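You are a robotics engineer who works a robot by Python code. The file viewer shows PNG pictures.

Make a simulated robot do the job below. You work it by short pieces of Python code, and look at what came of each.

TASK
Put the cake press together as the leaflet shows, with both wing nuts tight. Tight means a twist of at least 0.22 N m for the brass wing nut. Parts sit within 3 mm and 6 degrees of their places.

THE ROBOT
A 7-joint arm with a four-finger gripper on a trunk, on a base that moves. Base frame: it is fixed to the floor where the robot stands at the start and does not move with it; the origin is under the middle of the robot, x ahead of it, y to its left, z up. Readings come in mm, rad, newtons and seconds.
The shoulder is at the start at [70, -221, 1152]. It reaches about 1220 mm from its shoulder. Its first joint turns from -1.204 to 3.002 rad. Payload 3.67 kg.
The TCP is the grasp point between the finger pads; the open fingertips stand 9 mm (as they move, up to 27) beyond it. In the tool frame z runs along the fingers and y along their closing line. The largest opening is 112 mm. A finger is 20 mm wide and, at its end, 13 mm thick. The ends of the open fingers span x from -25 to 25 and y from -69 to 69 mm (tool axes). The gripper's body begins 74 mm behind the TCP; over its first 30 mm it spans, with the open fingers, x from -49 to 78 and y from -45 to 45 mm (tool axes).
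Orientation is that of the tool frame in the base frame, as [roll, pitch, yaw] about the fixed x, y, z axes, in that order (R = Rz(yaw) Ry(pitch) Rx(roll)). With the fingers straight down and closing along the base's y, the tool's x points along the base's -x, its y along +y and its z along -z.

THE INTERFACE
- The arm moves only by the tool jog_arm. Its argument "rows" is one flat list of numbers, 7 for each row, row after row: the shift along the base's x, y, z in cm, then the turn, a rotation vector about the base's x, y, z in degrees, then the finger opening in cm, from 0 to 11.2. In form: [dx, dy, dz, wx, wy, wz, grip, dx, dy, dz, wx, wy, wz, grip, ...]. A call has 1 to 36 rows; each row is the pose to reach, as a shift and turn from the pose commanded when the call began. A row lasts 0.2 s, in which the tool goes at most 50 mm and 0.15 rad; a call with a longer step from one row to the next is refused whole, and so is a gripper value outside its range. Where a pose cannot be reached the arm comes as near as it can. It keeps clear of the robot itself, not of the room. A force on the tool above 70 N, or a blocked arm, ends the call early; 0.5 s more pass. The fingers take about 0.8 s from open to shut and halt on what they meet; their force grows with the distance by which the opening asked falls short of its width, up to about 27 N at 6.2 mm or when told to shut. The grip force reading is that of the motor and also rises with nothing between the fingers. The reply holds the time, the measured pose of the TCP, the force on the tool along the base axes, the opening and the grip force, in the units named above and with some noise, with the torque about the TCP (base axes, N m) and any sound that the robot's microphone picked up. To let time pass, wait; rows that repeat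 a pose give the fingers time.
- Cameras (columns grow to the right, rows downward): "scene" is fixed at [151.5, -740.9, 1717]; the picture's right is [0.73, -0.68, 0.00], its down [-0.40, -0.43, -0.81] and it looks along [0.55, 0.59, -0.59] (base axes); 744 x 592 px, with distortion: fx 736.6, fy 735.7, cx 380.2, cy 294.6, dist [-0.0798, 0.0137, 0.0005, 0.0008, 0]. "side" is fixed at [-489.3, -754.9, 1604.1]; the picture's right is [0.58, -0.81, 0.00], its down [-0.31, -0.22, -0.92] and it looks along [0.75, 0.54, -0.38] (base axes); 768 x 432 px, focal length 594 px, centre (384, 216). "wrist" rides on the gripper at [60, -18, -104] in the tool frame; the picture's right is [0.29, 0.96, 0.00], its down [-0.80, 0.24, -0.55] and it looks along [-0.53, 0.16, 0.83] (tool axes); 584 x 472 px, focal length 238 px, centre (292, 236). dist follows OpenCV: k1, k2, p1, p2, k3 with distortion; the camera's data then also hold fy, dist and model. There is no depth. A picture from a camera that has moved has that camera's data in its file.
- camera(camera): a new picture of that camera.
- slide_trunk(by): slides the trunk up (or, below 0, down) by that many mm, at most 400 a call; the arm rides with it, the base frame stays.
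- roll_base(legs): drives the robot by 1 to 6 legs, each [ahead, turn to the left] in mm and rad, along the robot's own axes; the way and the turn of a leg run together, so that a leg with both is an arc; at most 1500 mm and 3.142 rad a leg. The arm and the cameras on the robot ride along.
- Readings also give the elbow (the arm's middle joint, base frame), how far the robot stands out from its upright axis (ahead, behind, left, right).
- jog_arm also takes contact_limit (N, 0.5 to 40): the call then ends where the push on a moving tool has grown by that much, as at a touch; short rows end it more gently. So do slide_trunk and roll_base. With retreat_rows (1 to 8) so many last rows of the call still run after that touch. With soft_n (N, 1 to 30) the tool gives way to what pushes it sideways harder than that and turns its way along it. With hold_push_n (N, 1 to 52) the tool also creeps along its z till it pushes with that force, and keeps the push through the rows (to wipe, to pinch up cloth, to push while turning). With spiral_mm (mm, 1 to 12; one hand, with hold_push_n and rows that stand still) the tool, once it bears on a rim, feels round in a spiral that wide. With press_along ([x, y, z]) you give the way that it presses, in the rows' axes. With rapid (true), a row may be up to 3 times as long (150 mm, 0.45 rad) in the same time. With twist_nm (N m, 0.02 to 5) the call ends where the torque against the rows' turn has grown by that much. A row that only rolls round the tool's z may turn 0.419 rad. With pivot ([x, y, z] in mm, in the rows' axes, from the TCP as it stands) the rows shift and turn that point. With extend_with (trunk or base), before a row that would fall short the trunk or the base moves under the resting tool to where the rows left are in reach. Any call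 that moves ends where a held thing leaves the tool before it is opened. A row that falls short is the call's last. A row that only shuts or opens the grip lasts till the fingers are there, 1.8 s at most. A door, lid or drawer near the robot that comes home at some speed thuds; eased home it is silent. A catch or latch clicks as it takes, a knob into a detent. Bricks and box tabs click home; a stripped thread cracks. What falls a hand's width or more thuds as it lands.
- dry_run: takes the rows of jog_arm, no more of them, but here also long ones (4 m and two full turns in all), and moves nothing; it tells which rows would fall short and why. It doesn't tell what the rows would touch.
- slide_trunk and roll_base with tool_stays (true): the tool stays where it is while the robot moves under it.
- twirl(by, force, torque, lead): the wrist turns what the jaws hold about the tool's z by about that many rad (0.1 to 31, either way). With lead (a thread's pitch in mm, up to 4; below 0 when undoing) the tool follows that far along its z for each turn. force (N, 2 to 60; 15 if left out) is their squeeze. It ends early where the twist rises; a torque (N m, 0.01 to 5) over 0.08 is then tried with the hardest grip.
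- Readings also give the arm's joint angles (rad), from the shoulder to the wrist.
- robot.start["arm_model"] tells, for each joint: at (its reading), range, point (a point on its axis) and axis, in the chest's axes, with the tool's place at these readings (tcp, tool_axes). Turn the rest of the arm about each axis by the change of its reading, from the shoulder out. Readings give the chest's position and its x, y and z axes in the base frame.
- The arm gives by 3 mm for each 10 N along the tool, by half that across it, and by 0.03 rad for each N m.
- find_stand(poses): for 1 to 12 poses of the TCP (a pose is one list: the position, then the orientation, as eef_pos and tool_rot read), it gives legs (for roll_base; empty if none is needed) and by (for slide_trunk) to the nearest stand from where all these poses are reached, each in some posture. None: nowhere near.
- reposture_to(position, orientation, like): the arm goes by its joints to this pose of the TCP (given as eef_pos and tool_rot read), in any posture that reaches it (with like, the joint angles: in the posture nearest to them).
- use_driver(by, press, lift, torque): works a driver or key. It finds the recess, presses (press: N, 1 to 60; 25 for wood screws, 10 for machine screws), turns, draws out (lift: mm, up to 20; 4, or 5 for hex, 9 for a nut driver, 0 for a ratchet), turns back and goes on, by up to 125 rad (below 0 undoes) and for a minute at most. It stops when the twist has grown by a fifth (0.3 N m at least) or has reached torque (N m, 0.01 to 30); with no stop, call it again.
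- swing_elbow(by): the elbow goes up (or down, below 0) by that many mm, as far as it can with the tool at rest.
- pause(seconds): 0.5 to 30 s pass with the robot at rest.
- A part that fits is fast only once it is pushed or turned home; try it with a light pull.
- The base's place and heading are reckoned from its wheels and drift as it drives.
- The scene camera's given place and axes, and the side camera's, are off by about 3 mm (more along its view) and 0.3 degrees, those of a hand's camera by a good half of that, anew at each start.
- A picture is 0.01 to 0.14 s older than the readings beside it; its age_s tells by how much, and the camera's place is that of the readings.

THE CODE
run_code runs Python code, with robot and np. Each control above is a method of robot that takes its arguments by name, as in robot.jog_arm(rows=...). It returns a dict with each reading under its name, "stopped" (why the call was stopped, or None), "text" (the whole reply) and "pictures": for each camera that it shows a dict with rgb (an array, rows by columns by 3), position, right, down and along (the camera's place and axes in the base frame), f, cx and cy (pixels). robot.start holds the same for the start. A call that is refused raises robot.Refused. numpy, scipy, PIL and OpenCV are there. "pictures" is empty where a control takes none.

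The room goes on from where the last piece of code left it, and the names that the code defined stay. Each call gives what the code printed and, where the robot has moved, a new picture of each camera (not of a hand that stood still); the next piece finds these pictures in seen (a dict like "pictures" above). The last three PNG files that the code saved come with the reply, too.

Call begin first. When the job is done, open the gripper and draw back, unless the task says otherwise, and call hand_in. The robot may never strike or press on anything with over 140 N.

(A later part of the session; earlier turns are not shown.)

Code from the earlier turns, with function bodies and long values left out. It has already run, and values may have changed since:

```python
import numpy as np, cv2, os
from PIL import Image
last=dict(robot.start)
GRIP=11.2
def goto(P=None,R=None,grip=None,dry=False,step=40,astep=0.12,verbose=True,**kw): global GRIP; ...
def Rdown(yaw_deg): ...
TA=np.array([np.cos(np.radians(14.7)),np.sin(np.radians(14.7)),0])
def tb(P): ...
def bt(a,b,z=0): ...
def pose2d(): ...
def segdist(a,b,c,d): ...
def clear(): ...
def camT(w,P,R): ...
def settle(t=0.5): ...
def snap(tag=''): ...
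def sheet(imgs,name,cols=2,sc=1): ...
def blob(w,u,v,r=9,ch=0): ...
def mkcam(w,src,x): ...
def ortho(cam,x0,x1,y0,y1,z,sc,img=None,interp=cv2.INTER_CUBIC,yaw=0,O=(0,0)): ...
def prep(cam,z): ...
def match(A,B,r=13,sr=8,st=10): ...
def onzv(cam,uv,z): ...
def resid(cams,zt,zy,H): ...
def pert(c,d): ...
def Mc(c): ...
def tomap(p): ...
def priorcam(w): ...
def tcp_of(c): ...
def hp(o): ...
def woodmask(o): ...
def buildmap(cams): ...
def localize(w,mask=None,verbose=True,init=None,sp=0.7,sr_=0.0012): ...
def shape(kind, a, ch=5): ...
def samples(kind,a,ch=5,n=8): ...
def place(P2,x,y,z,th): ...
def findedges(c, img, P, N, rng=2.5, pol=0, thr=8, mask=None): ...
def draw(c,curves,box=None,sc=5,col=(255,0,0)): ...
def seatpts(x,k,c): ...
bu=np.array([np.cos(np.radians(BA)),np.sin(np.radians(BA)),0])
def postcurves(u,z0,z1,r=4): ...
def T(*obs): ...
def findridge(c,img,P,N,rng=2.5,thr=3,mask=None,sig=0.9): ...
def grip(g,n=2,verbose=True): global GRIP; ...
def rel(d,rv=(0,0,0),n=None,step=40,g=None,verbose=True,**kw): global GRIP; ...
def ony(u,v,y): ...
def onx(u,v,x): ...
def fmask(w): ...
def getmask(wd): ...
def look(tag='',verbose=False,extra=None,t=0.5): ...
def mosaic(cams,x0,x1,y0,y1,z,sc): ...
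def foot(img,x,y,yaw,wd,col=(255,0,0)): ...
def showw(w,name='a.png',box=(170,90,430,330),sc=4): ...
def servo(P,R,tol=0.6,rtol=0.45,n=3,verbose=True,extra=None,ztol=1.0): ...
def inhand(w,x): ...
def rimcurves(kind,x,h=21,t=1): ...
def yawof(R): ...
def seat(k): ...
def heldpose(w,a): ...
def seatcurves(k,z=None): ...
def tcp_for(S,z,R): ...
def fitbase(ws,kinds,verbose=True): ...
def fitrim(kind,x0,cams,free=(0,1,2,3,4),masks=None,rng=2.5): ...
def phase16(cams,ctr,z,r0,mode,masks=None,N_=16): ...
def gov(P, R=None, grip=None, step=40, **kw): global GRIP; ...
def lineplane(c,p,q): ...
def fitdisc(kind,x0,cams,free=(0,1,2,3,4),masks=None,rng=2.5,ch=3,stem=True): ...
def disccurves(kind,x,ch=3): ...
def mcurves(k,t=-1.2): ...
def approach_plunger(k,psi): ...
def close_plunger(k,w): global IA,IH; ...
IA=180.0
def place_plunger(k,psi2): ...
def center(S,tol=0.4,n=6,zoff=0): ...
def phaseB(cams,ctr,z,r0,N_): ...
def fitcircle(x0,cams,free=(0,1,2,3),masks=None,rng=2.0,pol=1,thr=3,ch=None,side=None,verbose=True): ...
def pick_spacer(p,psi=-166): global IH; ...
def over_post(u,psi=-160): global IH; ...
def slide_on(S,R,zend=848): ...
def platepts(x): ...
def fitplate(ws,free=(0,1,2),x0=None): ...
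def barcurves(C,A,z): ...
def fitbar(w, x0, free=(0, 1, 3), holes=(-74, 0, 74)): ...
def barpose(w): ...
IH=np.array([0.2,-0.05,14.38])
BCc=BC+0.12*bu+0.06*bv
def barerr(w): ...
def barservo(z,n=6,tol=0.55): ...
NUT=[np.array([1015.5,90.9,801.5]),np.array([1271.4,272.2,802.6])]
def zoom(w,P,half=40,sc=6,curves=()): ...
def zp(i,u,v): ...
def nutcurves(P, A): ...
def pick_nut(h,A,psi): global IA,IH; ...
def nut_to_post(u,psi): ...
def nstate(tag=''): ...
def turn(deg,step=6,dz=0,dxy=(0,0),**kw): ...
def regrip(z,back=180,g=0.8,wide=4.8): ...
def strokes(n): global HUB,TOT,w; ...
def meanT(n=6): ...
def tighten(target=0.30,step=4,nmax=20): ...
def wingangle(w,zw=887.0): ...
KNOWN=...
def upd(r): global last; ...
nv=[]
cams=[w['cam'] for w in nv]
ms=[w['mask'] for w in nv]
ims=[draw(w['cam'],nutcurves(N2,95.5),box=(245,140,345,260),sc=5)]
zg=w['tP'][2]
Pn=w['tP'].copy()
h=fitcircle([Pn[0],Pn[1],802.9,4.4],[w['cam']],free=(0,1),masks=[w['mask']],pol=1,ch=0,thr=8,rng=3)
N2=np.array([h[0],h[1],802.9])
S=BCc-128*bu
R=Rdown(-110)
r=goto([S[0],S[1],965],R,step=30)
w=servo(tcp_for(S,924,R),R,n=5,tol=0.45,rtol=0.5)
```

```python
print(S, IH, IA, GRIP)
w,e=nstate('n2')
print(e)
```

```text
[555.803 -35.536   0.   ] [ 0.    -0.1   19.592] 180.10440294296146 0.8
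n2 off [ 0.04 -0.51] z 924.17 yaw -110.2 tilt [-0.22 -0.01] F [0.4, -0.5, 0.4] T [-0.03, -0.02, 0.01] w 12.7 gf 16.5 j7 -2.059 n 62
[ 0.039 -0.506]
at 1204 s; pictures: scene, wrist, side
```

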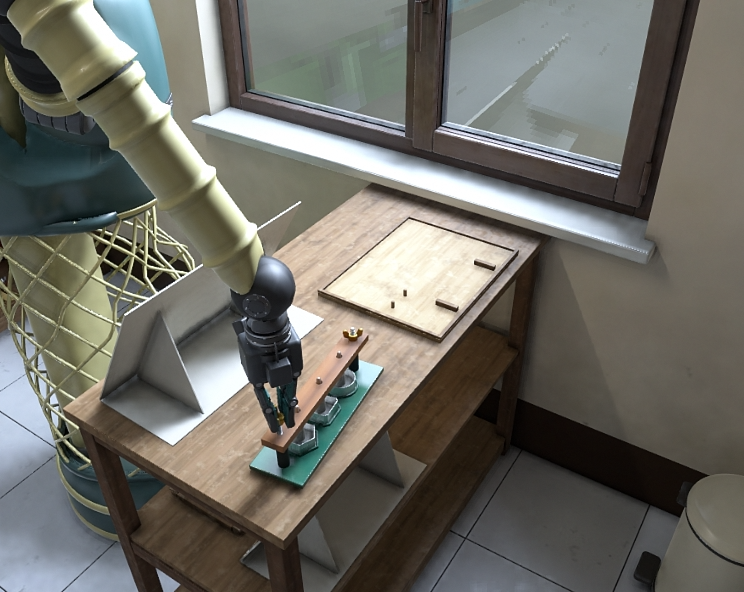

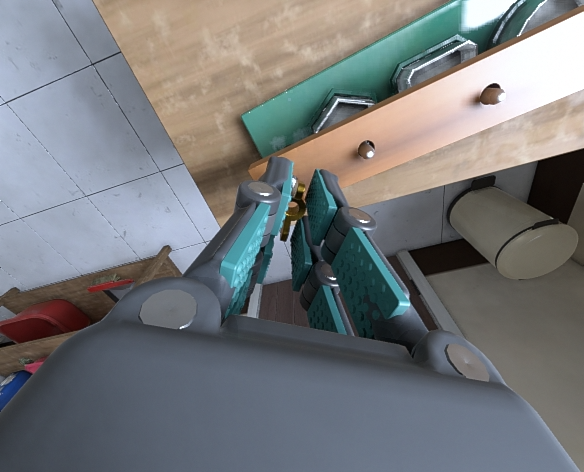

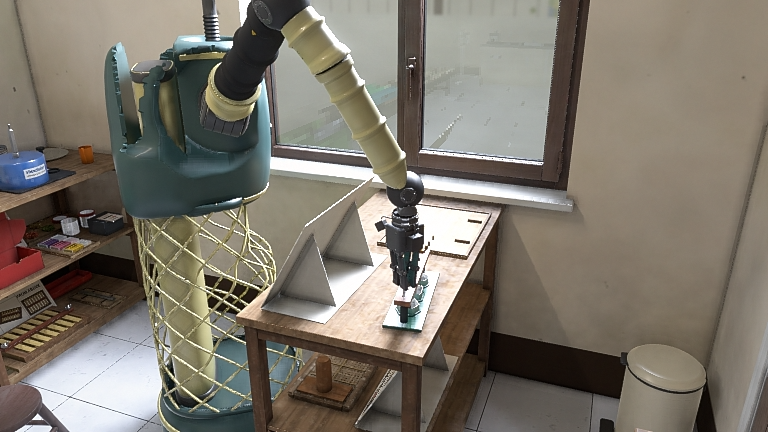

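```python
r=rel([-e[0]*0.7,-e[1]*0.7,-2.0],n=2,contact_limit=2.5);w,e=nstate('a')
if r['stopped'] is None:
    r=rel([-e[0]*0.6,-e[1]*0.6,-4.0],n=4,contact_limit=2.5);w,e=nstate('b')
im=draw(w['cam'],nutcurves(w['tP']+w['tR'].apply(IH),yawof(w['tR'])),box=(245,140,345,260),sc=5)
sheet([im],'a.png',1)
```

```text
t 1204.7 pos [555.4, -35.2, 922.4] rot [3.139, 0.003, 1.221] F [0.1, -0.8, -0.2] T [0.01, 0.01, 0.01] w 12.7 gf 16.3 stop None
a off [-0.37  0.12] z 923.42 yaw -110.2 tilt [-0.17 -0.03] F [-0.3, 0.7, 0.0] T [-0.01, 0.01, 0.01] w 12.7 gf 16.4 j7 -2.058 n 62
t 1206.4 pos [556.0, -34.9, 918.4] rot [3.139, 0.002, 1.22] F [-0.4, 0.4, 0.1] T [0.02, 0.01, -0.05] w 12.7 gf 16.1 stop None
b off [-0.68 -0.09] z 919.64 yaw -110.1 tilt [-0.19 -0.  ] F [-0.5, 0.7, -0.1] T [0.01, 0.01, -0.01] w 12.7 gf 16.5 j7 -2.054 n 62
at 1207 s; pictures: scene, wrist, side, a.png
```

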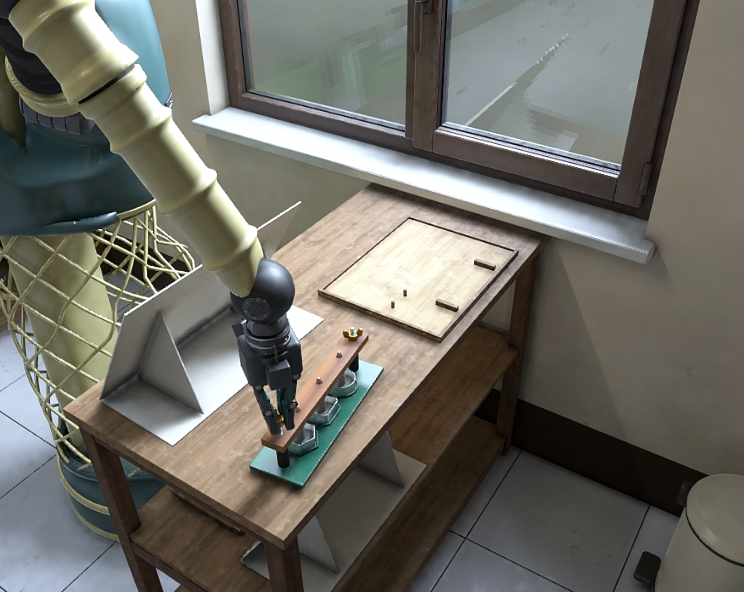

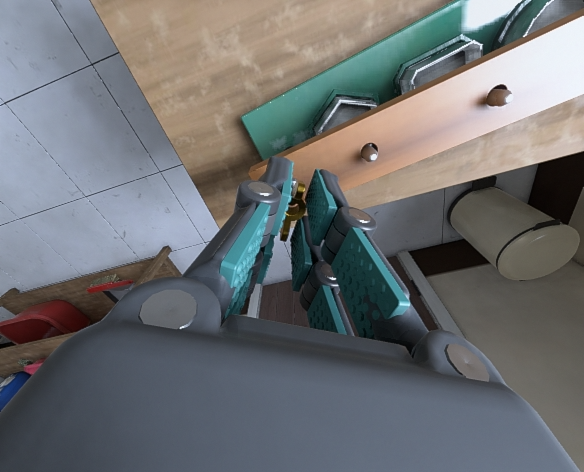

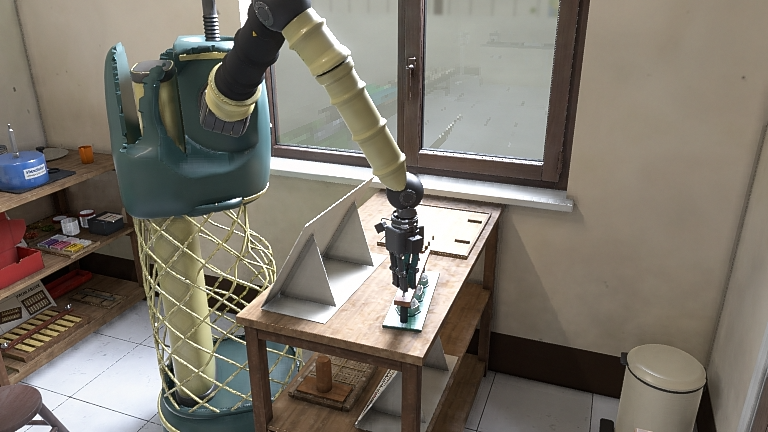

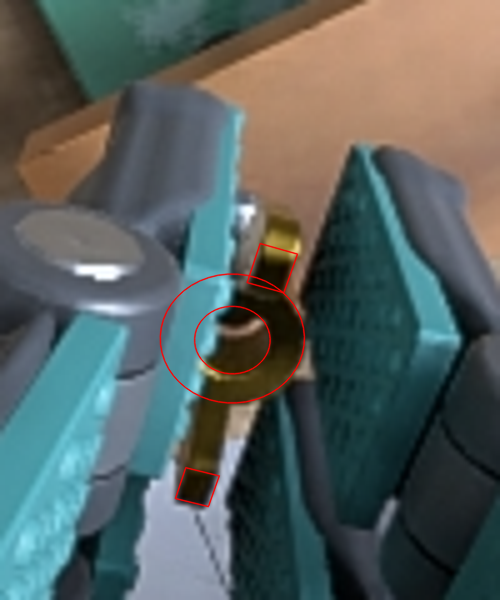

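```python
for k in range(3):
    r=rel([-e[0]*0.6,-e[1]*0.6,-4.0],n=4,contact_limit=3);w,e=nstate('c%d'%k)
    if r['stopped']: break
im=draw(w['cam'],nutcurves(w['tP']+w['tR'].apply(IH),yawof(w['tR'])),box=(245,140,345,260),sc=5)
sheet([im],'a.png',1)
```

```text
t 1208.2 pos [556.7, -34.5, 913.7] rot [3.14, 0.002, 1.217] F [-1.6, 0.5, 0.0] T [0.02, 0.05, 0.02] w 12.7 gf 16.0 stop None
c0 off [0.32 0.19] z 914.52 yaw -110.2 tilt [-0.18  0.02] F [-1.3, 0.3, -0.5] T [0.01, 0.06, -0.01] w 12.7 gf 16.3 j7 -2.046 n 61
t 1209.9 pos [556.6, -34.5, 909.3] rot [3.14, 0.002, 1.217] F [0.2, -0.3, -0.1] T [-0.02, 0.0, 0.0] w 12.7 gf 16.6 stop None
c1 off [ 0.1  -0.03] z 911.04 yaw -110.2 tilt [-0.17  0.03] F [0.4, 0.1, -0.9] T [-0.02, 0.0, 0.02] w 12.7 gf 16.4 j7 -2.044 n 58
t 1211.4 pos [556.1, -35.4, 906.6] rot [3.14, 0.002, 1.217] F [0.6, 1.1, -0.4] T [0.04, 0.05, 0.03] w 12.7 gf 16.5 stop None
c2 off [ 0.34 -0.11] z 907.46 yaw -110.2 tilt [-0.21  0.03] F [-0.7, -0.6, -0.4] T [0.02, 0.02, 0.0] w 12.7 gf 15.9 j7 -2.039 n 60
at 1212 s; pictures: scene, wrist, side, a.png
```

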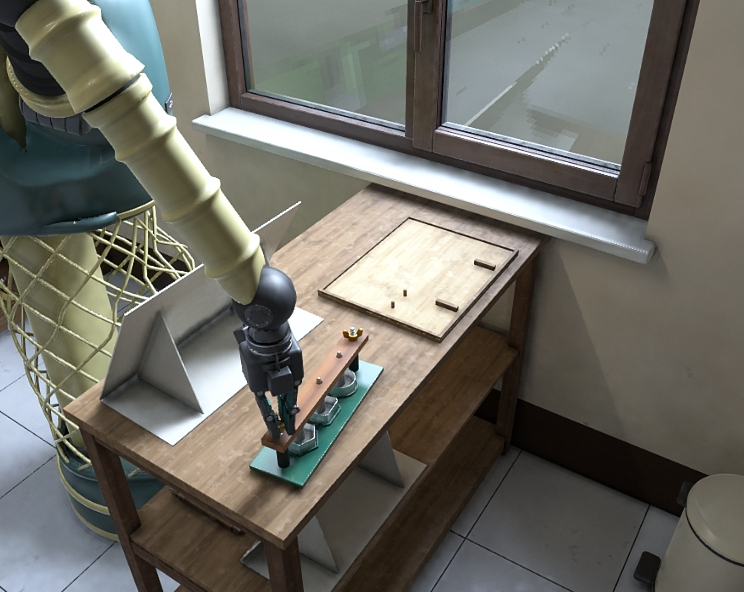

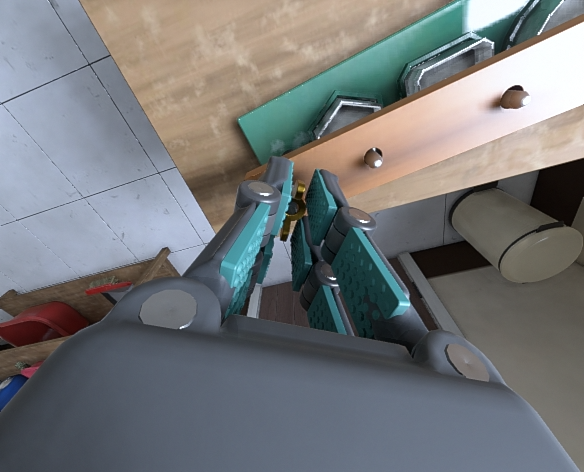

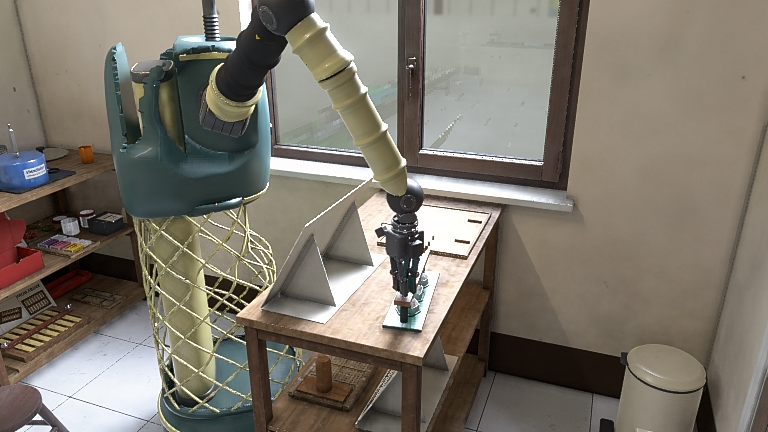

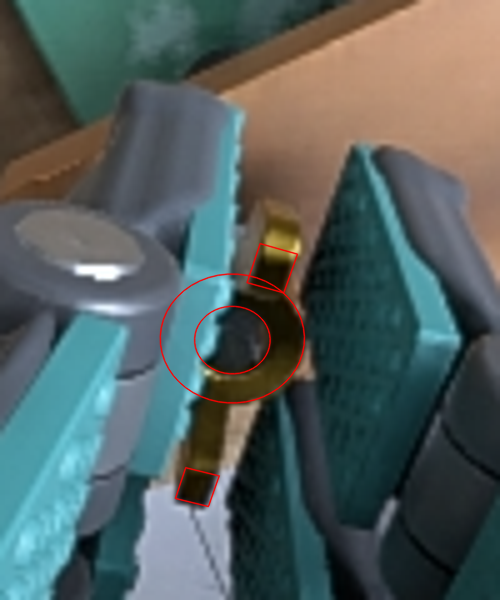

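```python
r=rel([-e[0]*0.5,-e[1]*0.5,-3.5],n=4,contact_limit=3);w,e=nstate('d')
if r['stopped'] is None:
    r=rel([-e[0]*0.5,-e[1]*0.5,-2.0],n=4,contact_limit=2.0);w,e=nstate('e')
print(meanT(3))
im=draw(w['cam'],nutcurves(w['tP']+w['tR'].apply(IH),yawof(w['tR'])),box=(245,140,345,260),sc=5)
sheet([im],'a.png',1)
```

```text
t 1213.1 pos [555.7, -35.1, 901.8] rot [3.139, 0.004, 1.219] F [-0.4, -0.5, 0.2] T [-0.01, 0.02, -0.02] w 12.7 gf 16.1 stop None
d off [-0.4   0.07] z 904.34 yaw -110.1 tilt [-0.28 -0.01] F [0.1, -0.1, 0.3] T [-0.01, 0.02, 0.0] w 12.7 gf 16.1 j7 -2.047 n 57
t 1215.1 pos [556.2, -36.1, 901.7] rot [3.139, 0.004, 1.217] F [-1.5, 1.4, -0.6] T [0.03, 0.03, -0.01] w 12.7 gf 16.2 stop stopped in row 4: the force on the tool changed by as much as was asked; the commanded pose now lies on the row's line, as far along as the tool got
e off [-0.32  0.13] z 902.63 yaw -110.2 tilt [-0.18 -0.02] F [-2.4, 0.8, 0.5] T [0.01, -0.03, 0.02] w 12.7 gf 16.4 j7 -2.044 n 58
(array([ 0.003, -0.017, -0.003]), array([-1.9  ,  0.533, -0.3  ]))
at 1217 s; pictures: scene, wrist, side, a.png
```

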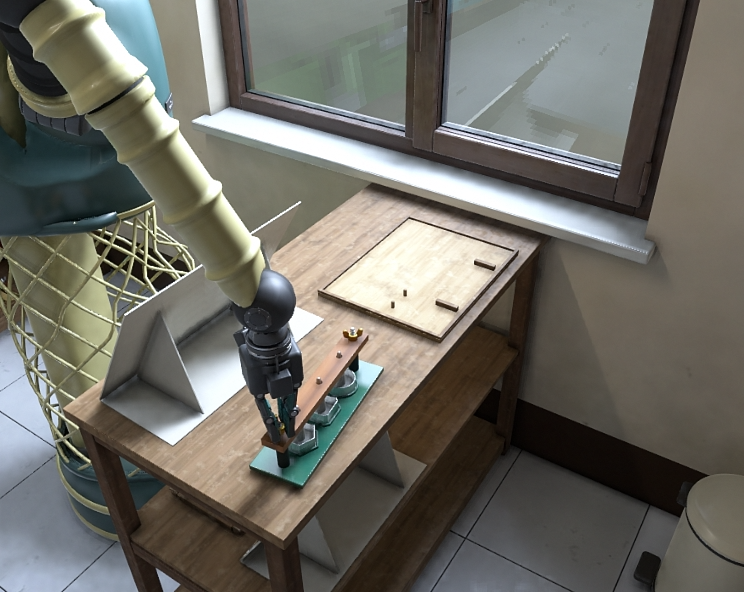

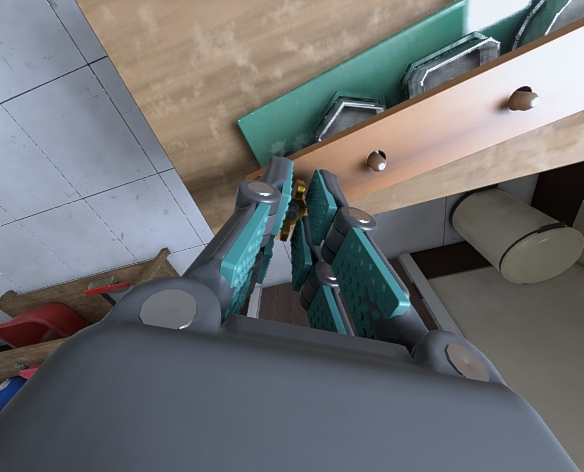

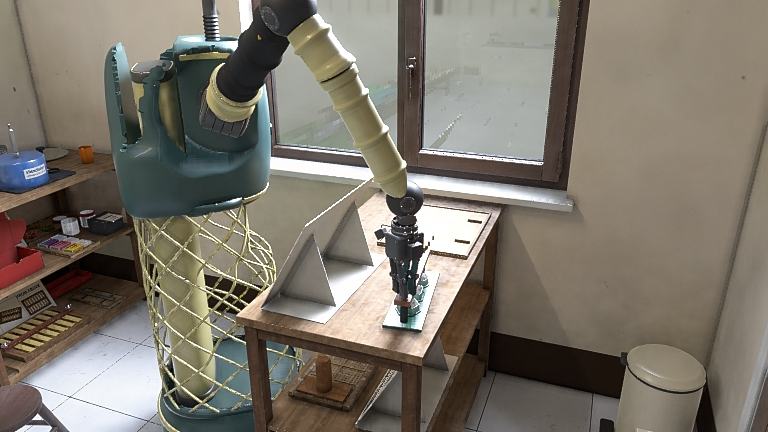

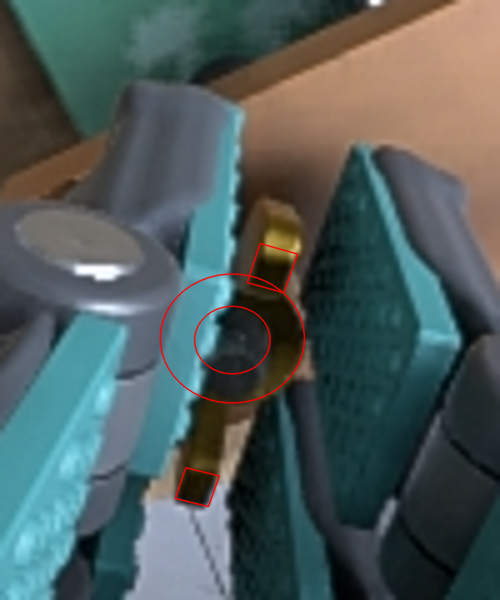

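```python
r=rel([-0.3,0.1,-1.0],n=4,contact_limit=3.0);w,e=nstate('f')
print(meanT(3))
if r['stopped'] is None and last['ft_force'][2]<1.5:
    r=rel([0,0,-0.8],n=4,contact_limit=3.0);w,e=nstate('g')
    print(meanT(3))
im=draw(w['cam'],nutcurves(w['tP']+w['tR'].apply(IH),yawof(w['tR'])),box=(245,140,345,260),sc=5)
sheet([im],'a.png',1)
```

```text
t 1218.4 pos [556.2, -36.1, 901.6] rot [3.14, 0.003, 1.22] F [-2.1, -0.9, 0.0] T [-0.02, -0.01, -0.02] w 12.7 gf 15.7 stop stopped in row 4: the force on the tool changed by as much as was asked; the commanded pose now lies on the row's line, as far along as the tool got
f off [-0.3   0.12] z 902.71 yaw -110.2 tilt [-0.18 -0.01] F [-1.0, -0.2, -0.6] T [-0.01, 0.05, -0.02] w 12.7 gf 16.1 j7 -2.042 n 58
(array([-0.01 ,  0.02 , -0.013]), array([-1.367, -0.233, -0.8  ]))
at 1220 s; pictures: scene, wrist, side, a.png
```

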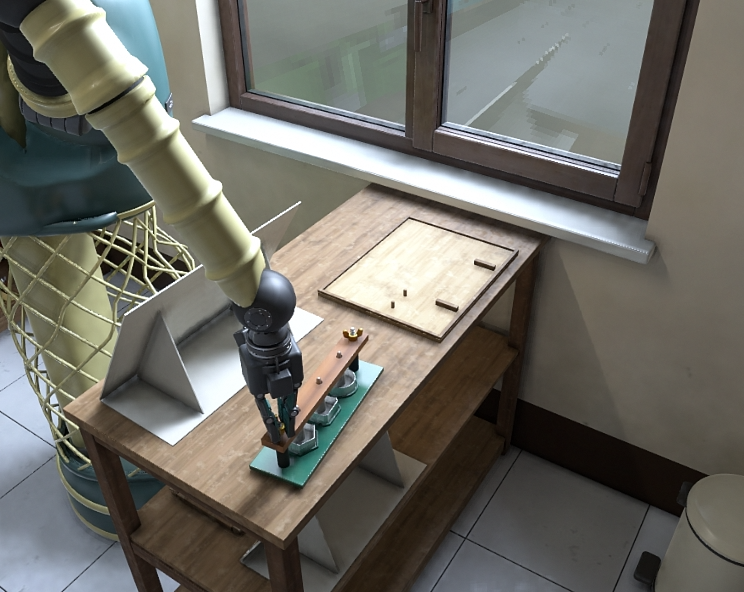

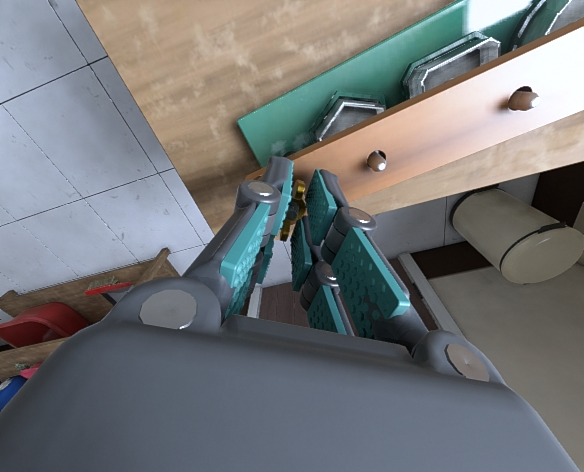

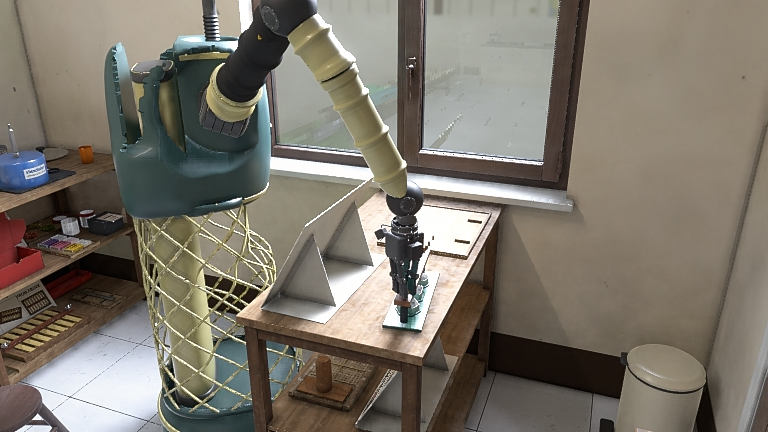

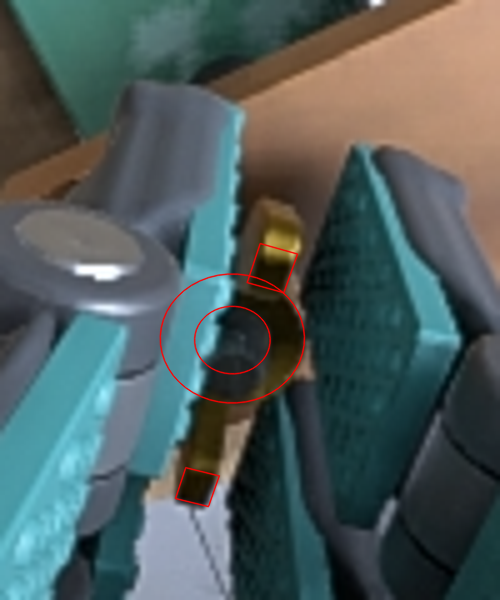

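```python
w0=w
r=turn(-180,step=5,hold_push_n=3,twist_nm=0.12);w,e=nstate('turned')
print(meanT(3), clear())
im=draw(w['cam'],nutcurves(w['tP']+w['tR'].apply(IH),yawof(w['tR'])),box=(245,140,345,260),sc=5)
sheet([im],'a.png',1)
```

```text
turn -180 -> None F [-2.6, -0.7, 2.3] T [-0.05, 0.03, 0.03] []
turned off [-0.24 -0.22] z 901.99 yaw 70.0 tilt [ 0.27 -0.07] F [-1.8, -0.8, 1.9] T [0.01, 0.06, 0.0] w 12.7 gf 15.7 j7 0.552 n 29
clear fore 235 upper 389 elbow [ 525.7  153.6 1566. ] joints [2.567, 0.681, -0.658, 1.96, 2.88, 0.34, 0.552]
(array([-0.027,  0.037,  0.03 ]), array([-1.9  , -0.633,  1.7  ])) None
at 1230 s; pictures: scene, wrist, side, a.png
```

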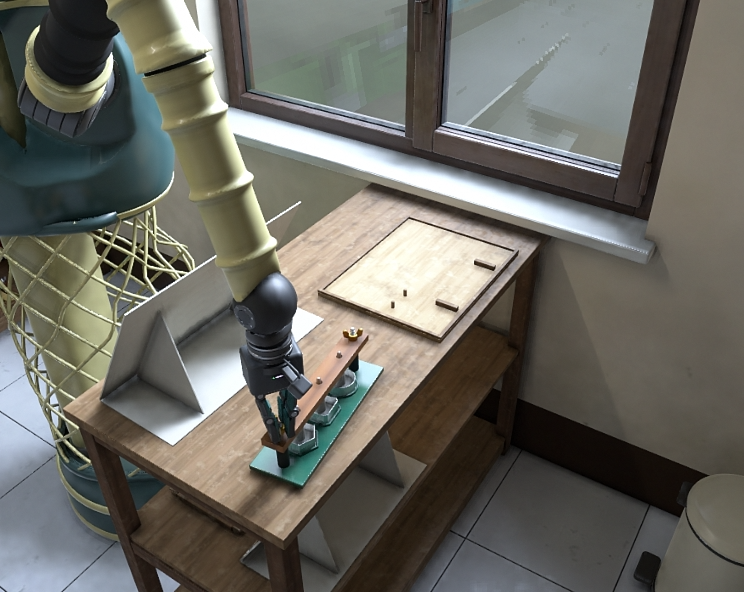

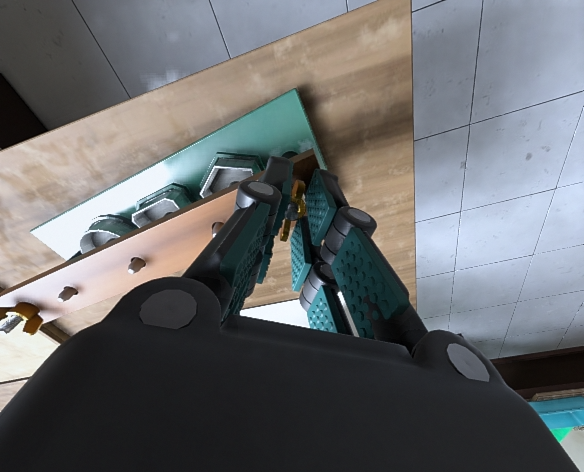

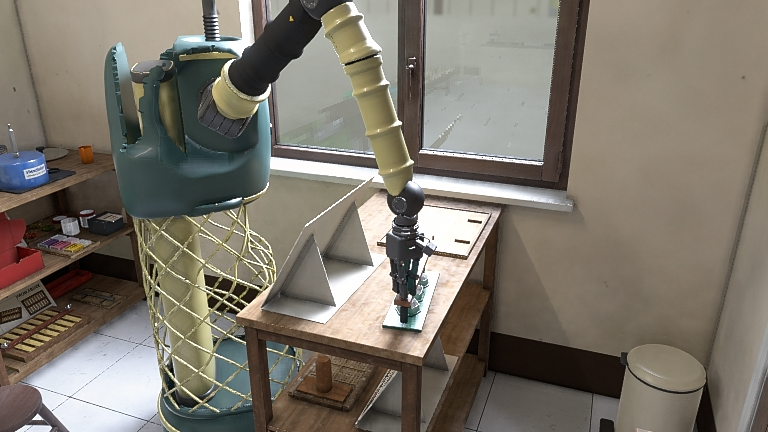

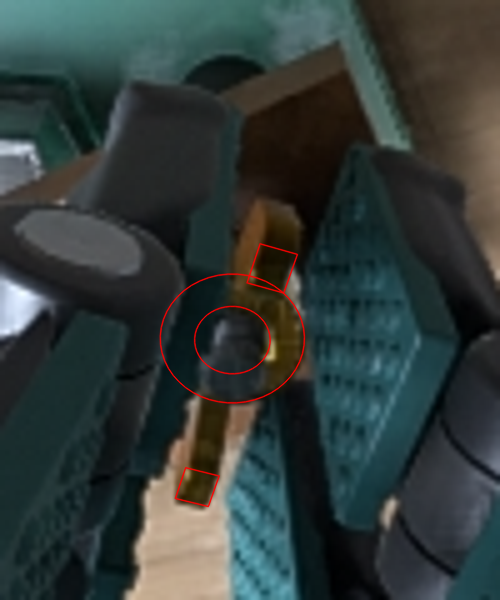

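```python
HUB=882.4;TOT=180
r=strokes(2);clear()
```

```text
regrip off [-0.43 -0.07] z 901.99 yaw -110.0 tilt [-0.17  0.32] F [-0.9, -0.1, 0.2] T [-0.01, 0.03, -0.02] w 13.2 gf 17.2 j7 -1.997 n 57
turn -180 -> None F [1.9, 3.3, 2.2] T [0.06, -0.04, 0.06] []
turned off [-0.17 -0.23] z 901.32 yaw 70.1 tilt [ 0.25 -0.04] F [1.1, 1.7, 1.5] T [0.03, 0.0, -0.02] w 12.7 gf 17.8 j7 0.55 n 27
   total 360 hub est 881.73 sank 0.67
regrip off [-0.31  0.07] z 900.81 yaw -109.9 tilt [-0.08 -0.26] F [-2.1, 0.7, 0.5] T [-0.01, 0.03, 0.0] w 12.9 gf 16.2 j7 -2.0 n 57
turn -180 -> None F [-2.0, -1.0, 1.2] T [-0.02, 0.01, 0.03] []
turned off [-0.21 -0.23] z 900.17 yaw 70.1 tilt [ 0.27 -0.06] F [-1.7, -0.9, 2.0] T [-0.04, 0.0, 0.06] w 12.9 gf 15.5 j7 0.55 n 28
   total 540 hub est 881.06 sank 0.64
clear fore 235 upper 387 elbow [ 528.8  149.1 1563.5] joints [2.562, 0.682, -0.656, 1.96, 2.88, 0.337, 0.55]
at 1269 s; pictures: scene, wrist, side, a.png
```

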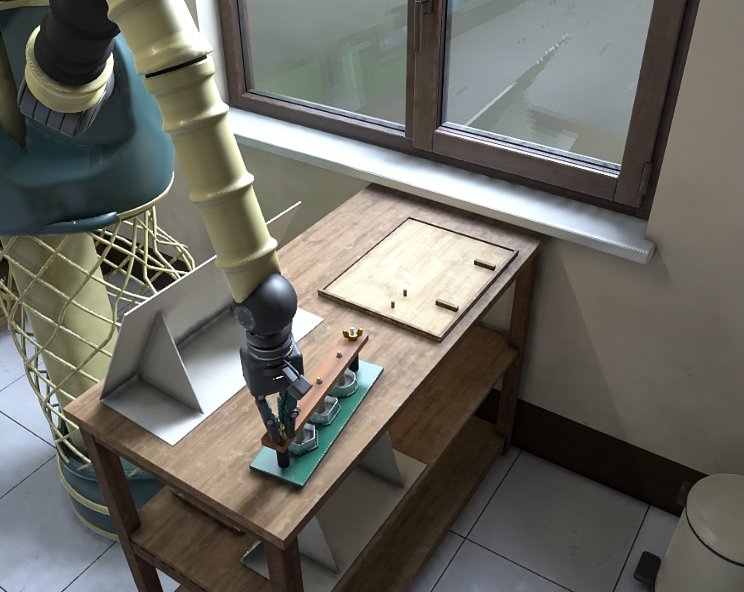

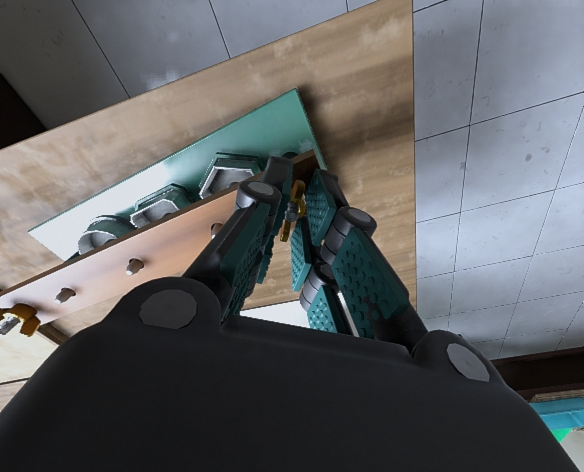

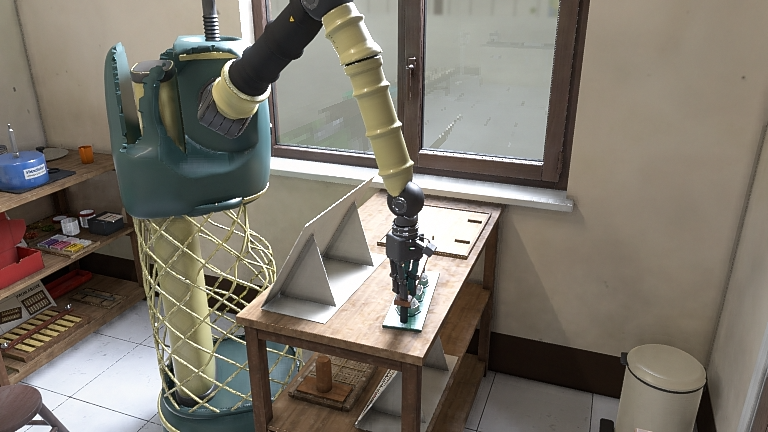

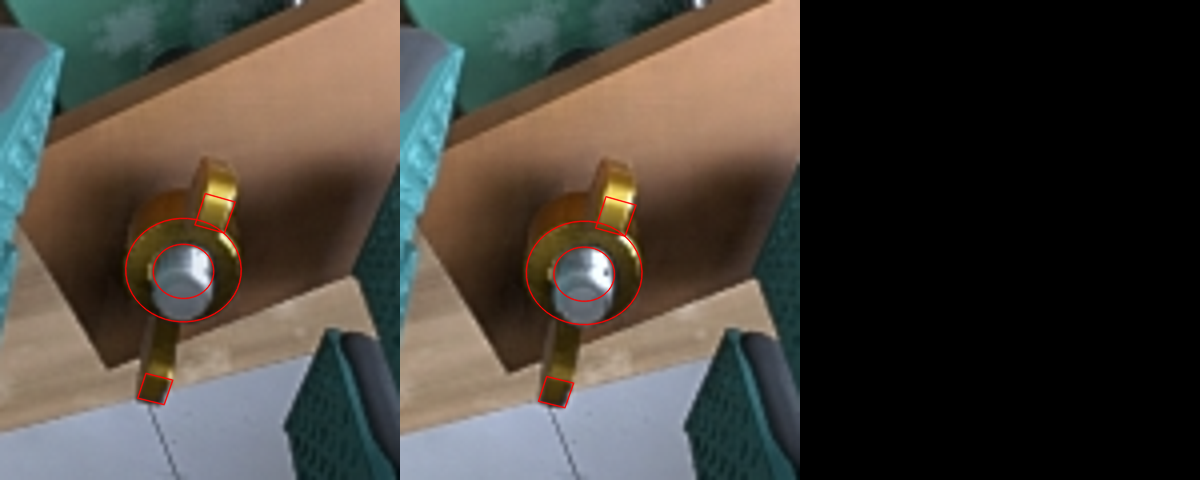

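```python
r=strokes(4);clear()
```

```text
regrip off [-0.21  0.19] z 900.62 yaw -110.1 tilt [-0.24  0.17] F [-2.0, 0.1, -0.3] T [0.0, 0.06, 0.02] w 12.8 gf 15.4 j7 -1.99 n 57
turn -180 -> None F [-1.3, -1.1, 1.6] T [0.02, 0.03, 0.04] []
turned off [-0.08 -0.27] z 900.06 yaw 70.1 tilt [ 0.25 -0.08] F [-2.0, -0.7, 1.7] T [-0.02, 0.06, 0.01] w 12.8 gf 15.9 j7 0.55 n 29
   total 720 hub est 880.39 sank 0.55
regrip off [-0.19  0.05] z 899.52 yaw -109.9 tilt [0.08 0.12] F [-1.7, 0.4, 0.2] T [-0.01, 0.03, -0.02] w 13.0 gf 14.9 j7 -1.991 n 57
turn -180 -> None F [1.3, 2.8, 1.9] T [0.03, -0.01, 0.05] []
turned off [-0.17 -0.24] z 898.69 yaw 70.0 tilt [ 0.18 -0.23] F [1.8, 2.0, 1.4] T [0.01, -0.03, 0.04] w 13.0 gf 15.0 j7 0.55 n 30
   total 900 hub est 879.72 sank 0.83
regrip off [-0.    0.36] z 899.32 yaw -110.0 tilt [0.07 0.07] F [-0.9, -0.2, -0.2] T [-0.01, 0.04, 0.02] w 12.9 gf 15.7 j7 -1.986 n 56
turn -180 -> None F [0.4, -1.8, 3.2] T [0.03, 0.02, 0.06] []
turned off [-0.21 -0.34] z 898.48 yaw 70.1 tilt [-0.17 -0.01] F [-0.1, -3.0, 1.5] T [-0.02, -0.04, 0.04] w 12.9 gf 15.9 j7 0.55 n 29
   total 1080 hub est 879.05 sank 0.83
regrip off [-0.24  0.32] z 898.57 yaw -109.9 tilt [-0.06 -0.13] F [-1.0, -1.2, 2.2] T [0.01, 0.0, 0.09] w 12.9 gf 16.0 j7 -1.991 n 57
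turn -180 -> None F [-3.0, -1.4, 1.8] T [-0.04, 0.02, 0.01] []
turned off [-0.16 -0.39] z 897.79 yaw 70.2 tilt [-0.    0.14] F [-2.1, -0.7, 1.9] T [-0.08, 0.01, -0.05] w 12.9 gf 15.9 j7 0.552 n 29
   total 1259 hub est 878.38 sank 0.78
clear fore 232 upper 387 elbow [ 529.   151.1 1560.3] joints [2.555, 0.682, -0.654, 1.962, 2.88, 0.326, 0.552]
at 1347 s; pictures: scene, wrist, side, a.png
```

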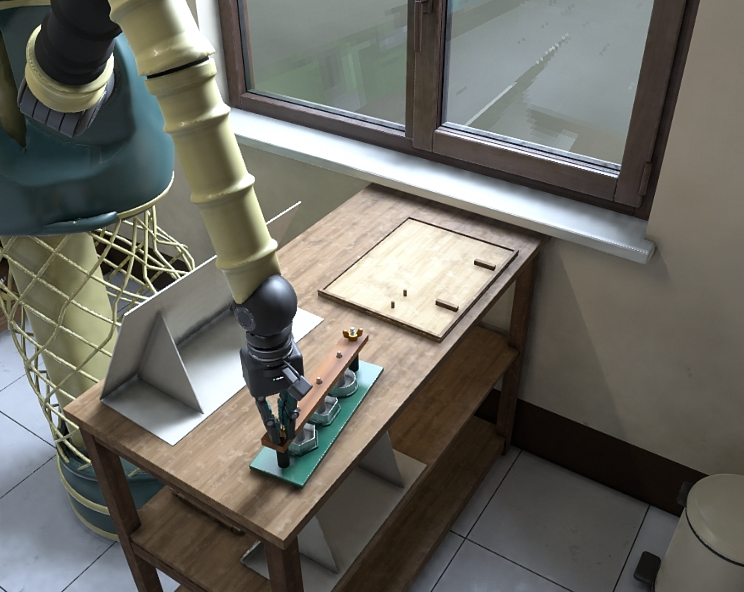

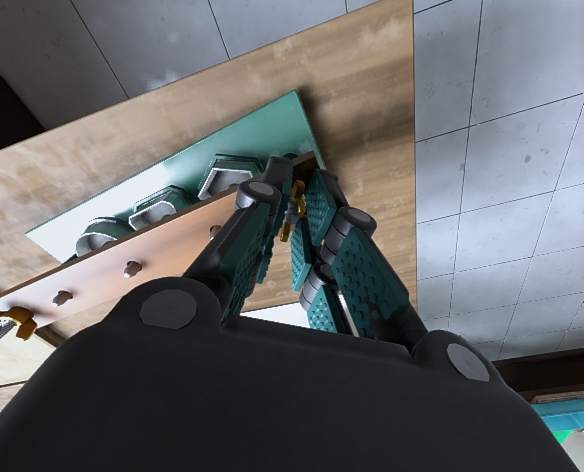

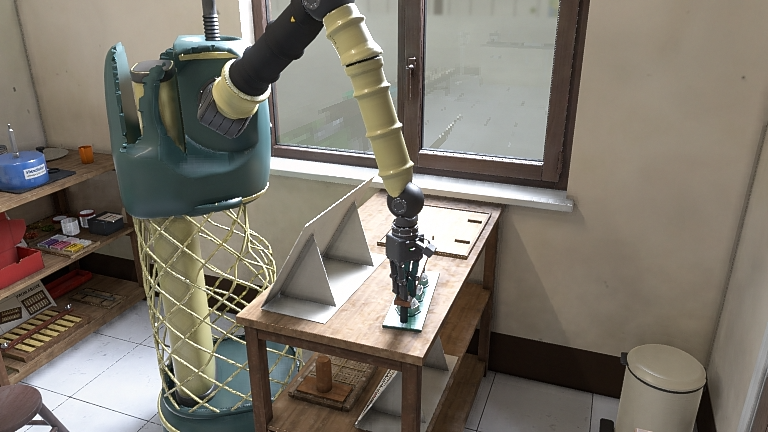

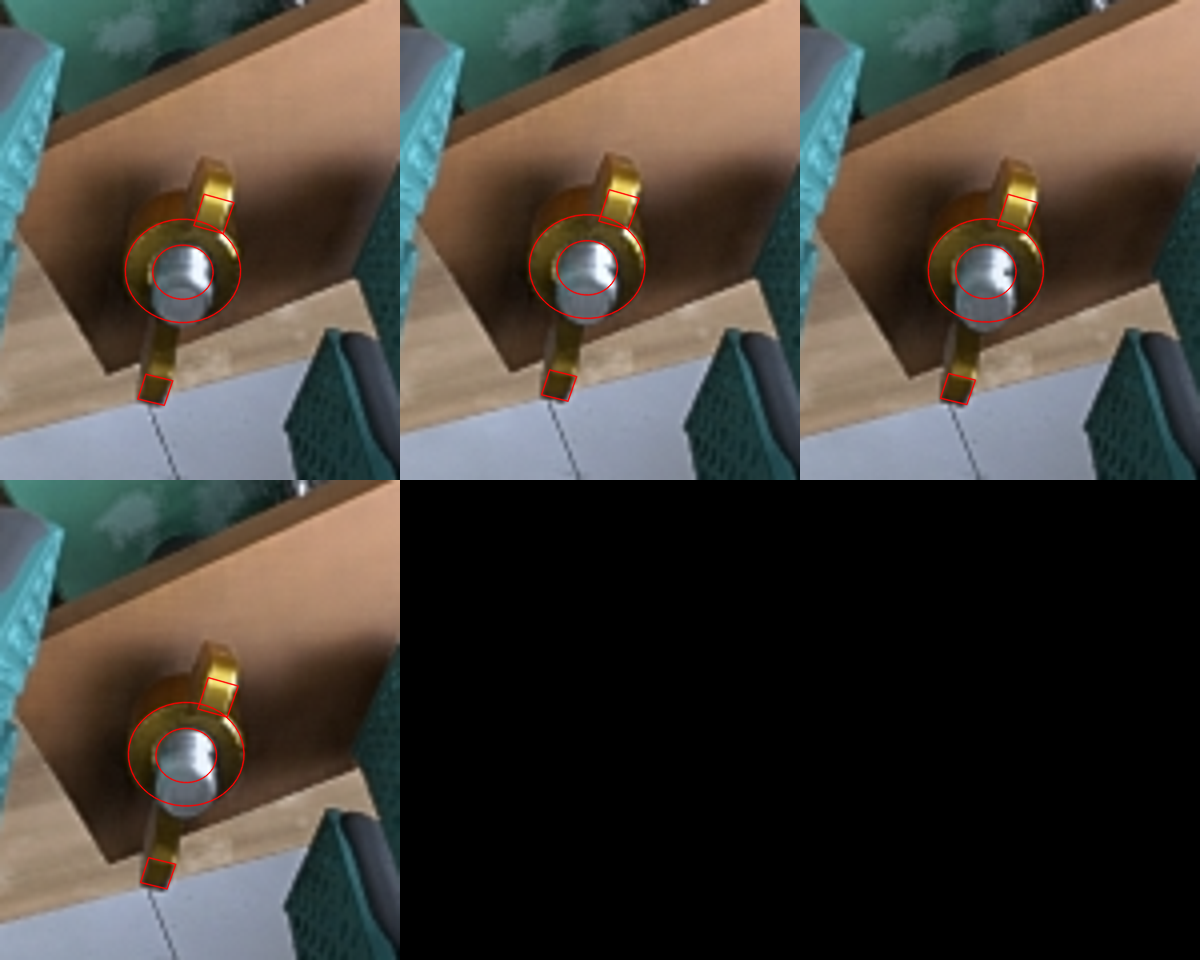

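```python
r=strokes(1);print(meanT(5));clear()
im=draw(w['cam'],nutcurves(w['tP']+w['tR'].apply(IH),yawof(w['tR'])),box=(245,140,345,260),sc=5)
sheet([im],'b.png',1)
```

```text
regrip off [-0.08  0.47] z 897.02 yaw -109.9 tilt [-0.01  0.03] F [-1.3, 0.4, 0.5] T [0.0, 0.02, 0.03] w 13.5 gf 18.0 j7 -1.986 n 57
turn -180 -> None F [-1.9, -0.7, 2.2] T [-0.01, 0.03, 0.09] []
turned off [-0.34 -0.42] z 896.29 yaw 70.1 tilt [-0.13 -0.01] F [-1.4, -0.5, 1.8] T [-0.03, 0.04, 0.13] w 12.7 gf 18.0 j7 0.552 n 32
   total 1439 hub est 877.71 sank 0.73
(array([-0.038, -0.012,  0.04 ]), array([-1.96, -0.44,  1.96]))
clear fore 232 upper 386 elbow [ 530.5  144.8 1559.7] joints [2.553, 0.686, -0.653, 1.96, 2.88, 0.321, 0.552]
at 1373 s; pictures: scene, wrist, side, a.png, b.png
```

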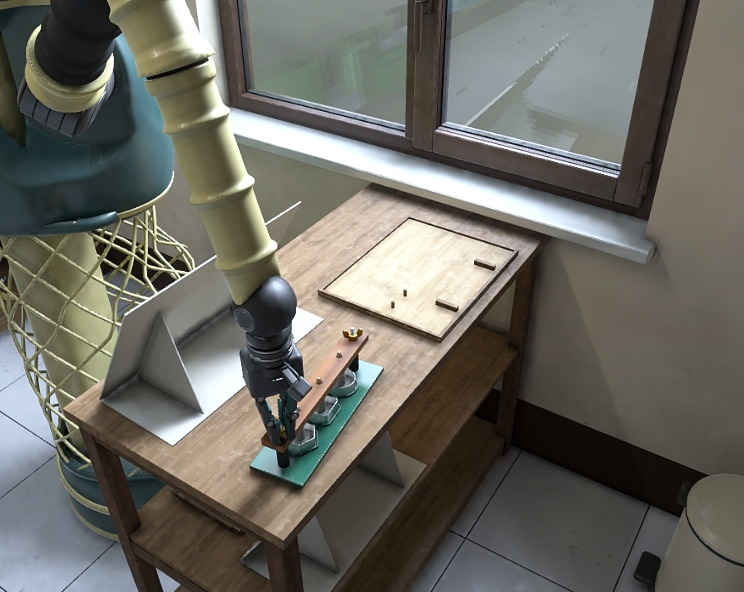

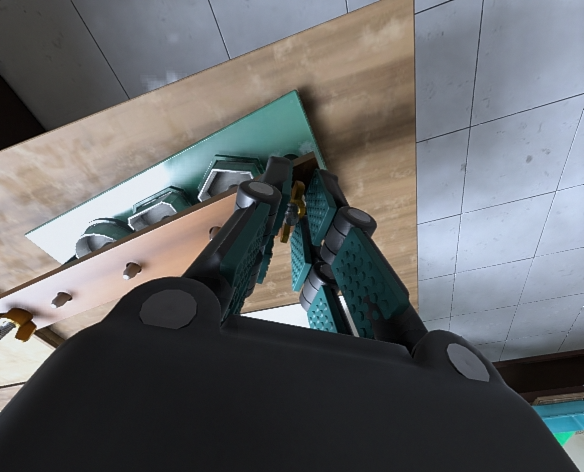

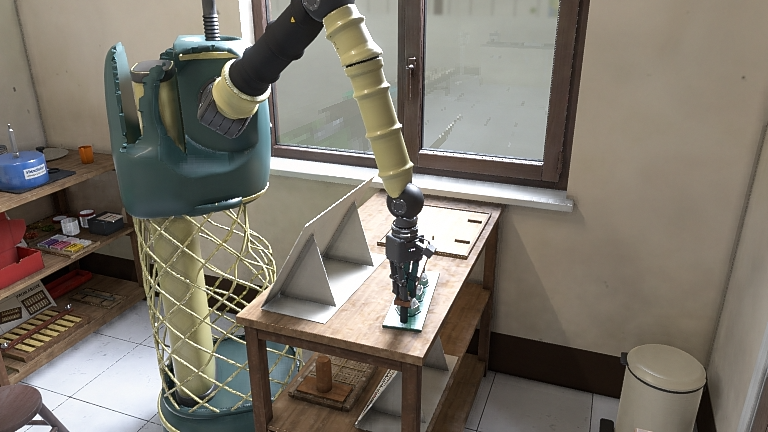

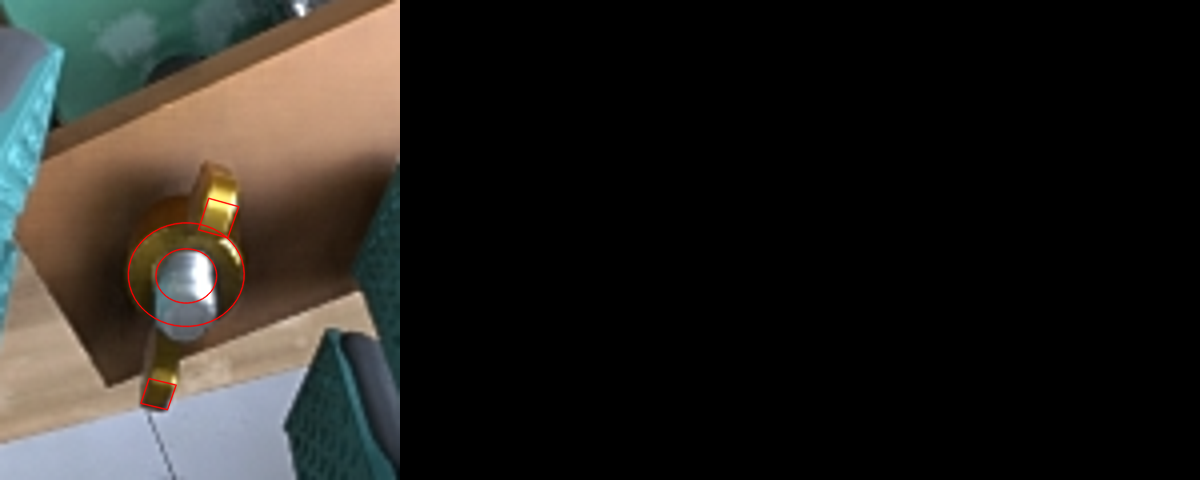

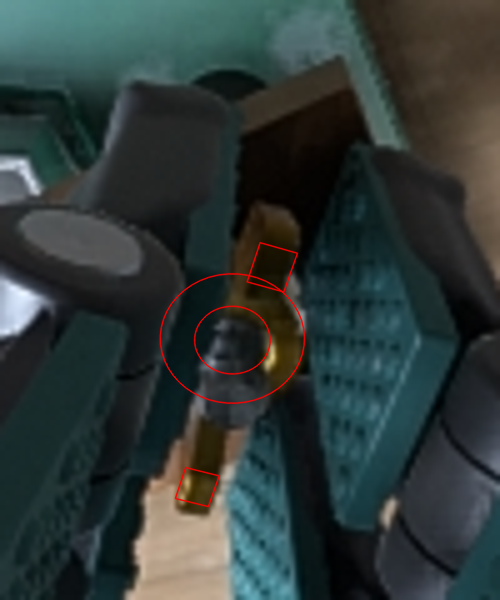

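```python
im=regrip(897.2);w,e=nstate('regrip');print('zero',meanT(10))
log=tighten(target=0.17,step=8,nmax=12)
w,e=nstate('t')
im2=draw(w['cam'],nutcurves(w['tP']+w['tR'].apply(IH),yawof(w['tR'])),box=(245,140,345,260),sc=4)
sheet([im,im2],'a.png',2)
```

```text
regrip off [-0.12  0.32] z 897.29 yaw -110.1 tilt [-0.09  0.23] F [-1.3, -0.1, -0.4] T [-0.06, 0.02, 0.03] w 13.1 gf 15.5 j7 -1.983 n 57
zero (array([-0.021,  0.043,  0.032]), array([-1.43, -0.25, -0.  ]))
yaw -117.9 T [-0.044  0.     0.034] F [-1.6 -0.1 -0.2] w 13.1 gf 15.5 j7 -1.883 []
yaw -125.9 T [-0.042  0.026  0.04 ] F [-2.2  0.2 -0.3] w 13.1 gf 16.2 j7 -1.789 []
yaw -133.6 T [-0.052  0.05   0.054] F [-1.3 -3.5 -0.2] w 13.4 gf 15.9 j7 -1.681 []
yaw -142.0 T [-0.046  0.026  0.07 ] F [-1.4 -4.3  0.3] w 13.4 gf 16.4 j7 -1.578 []
yaw -149.4 T [-0.052  0.036  0.06 ] F [-1.8 -3.3 -0.5] w 13.4 gf 16.3 j7 -1.48 []
yaw -157.9 T [-0.078  0.078  0.054] F [-3.4 -2.2  0.3] w 13.4 gf 16.3 j7 -1.412 []
yaw -165.8 T [-0.07   0.06   0.064] F [-2.8 -3.2 -0.5] w 12.3 gf 14.6 j7 -1.279 []
yaw -174.0 T [-0.046  0.     0.08 ] F [-2.5 -4.3 -0.2] w 12.3 gf 14.8 j7 -1.182 []
yaw 178.0 T [-0.038  0.048  0.106] F [-4.  -3.2  1.8] w 12.3 gf 14.0 j7 -1.028 []
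yaw 170.3 T [-0.066  0.094  0.092] F [-2.9 -3.9  1.3] w 12.2 gf 14.5 j7 -0.857 []
yaw 162.0 T [-0.028  0.01   0.098] F [-0.7 -0.3 -0.5] w 12.5 gf 14.4 j7 -0.759 []
yaw 154.0 T [-0.028  0.022  0.124] F [ 0.8 -2.6  0.3] w 12.3 gf 14.9 j7 -0.607 []
t off [0.07 0.04] z 896.92 yaw 154.1 tilt [-0.11  0.18] F [2.1, -2.1, -0.7] T [-0.09, 0.05, 0.12] w 12.3 gf 14.9 j7 -0.607 n 156
at 1429 s; pictures: scene, wrist, side, a.png
```

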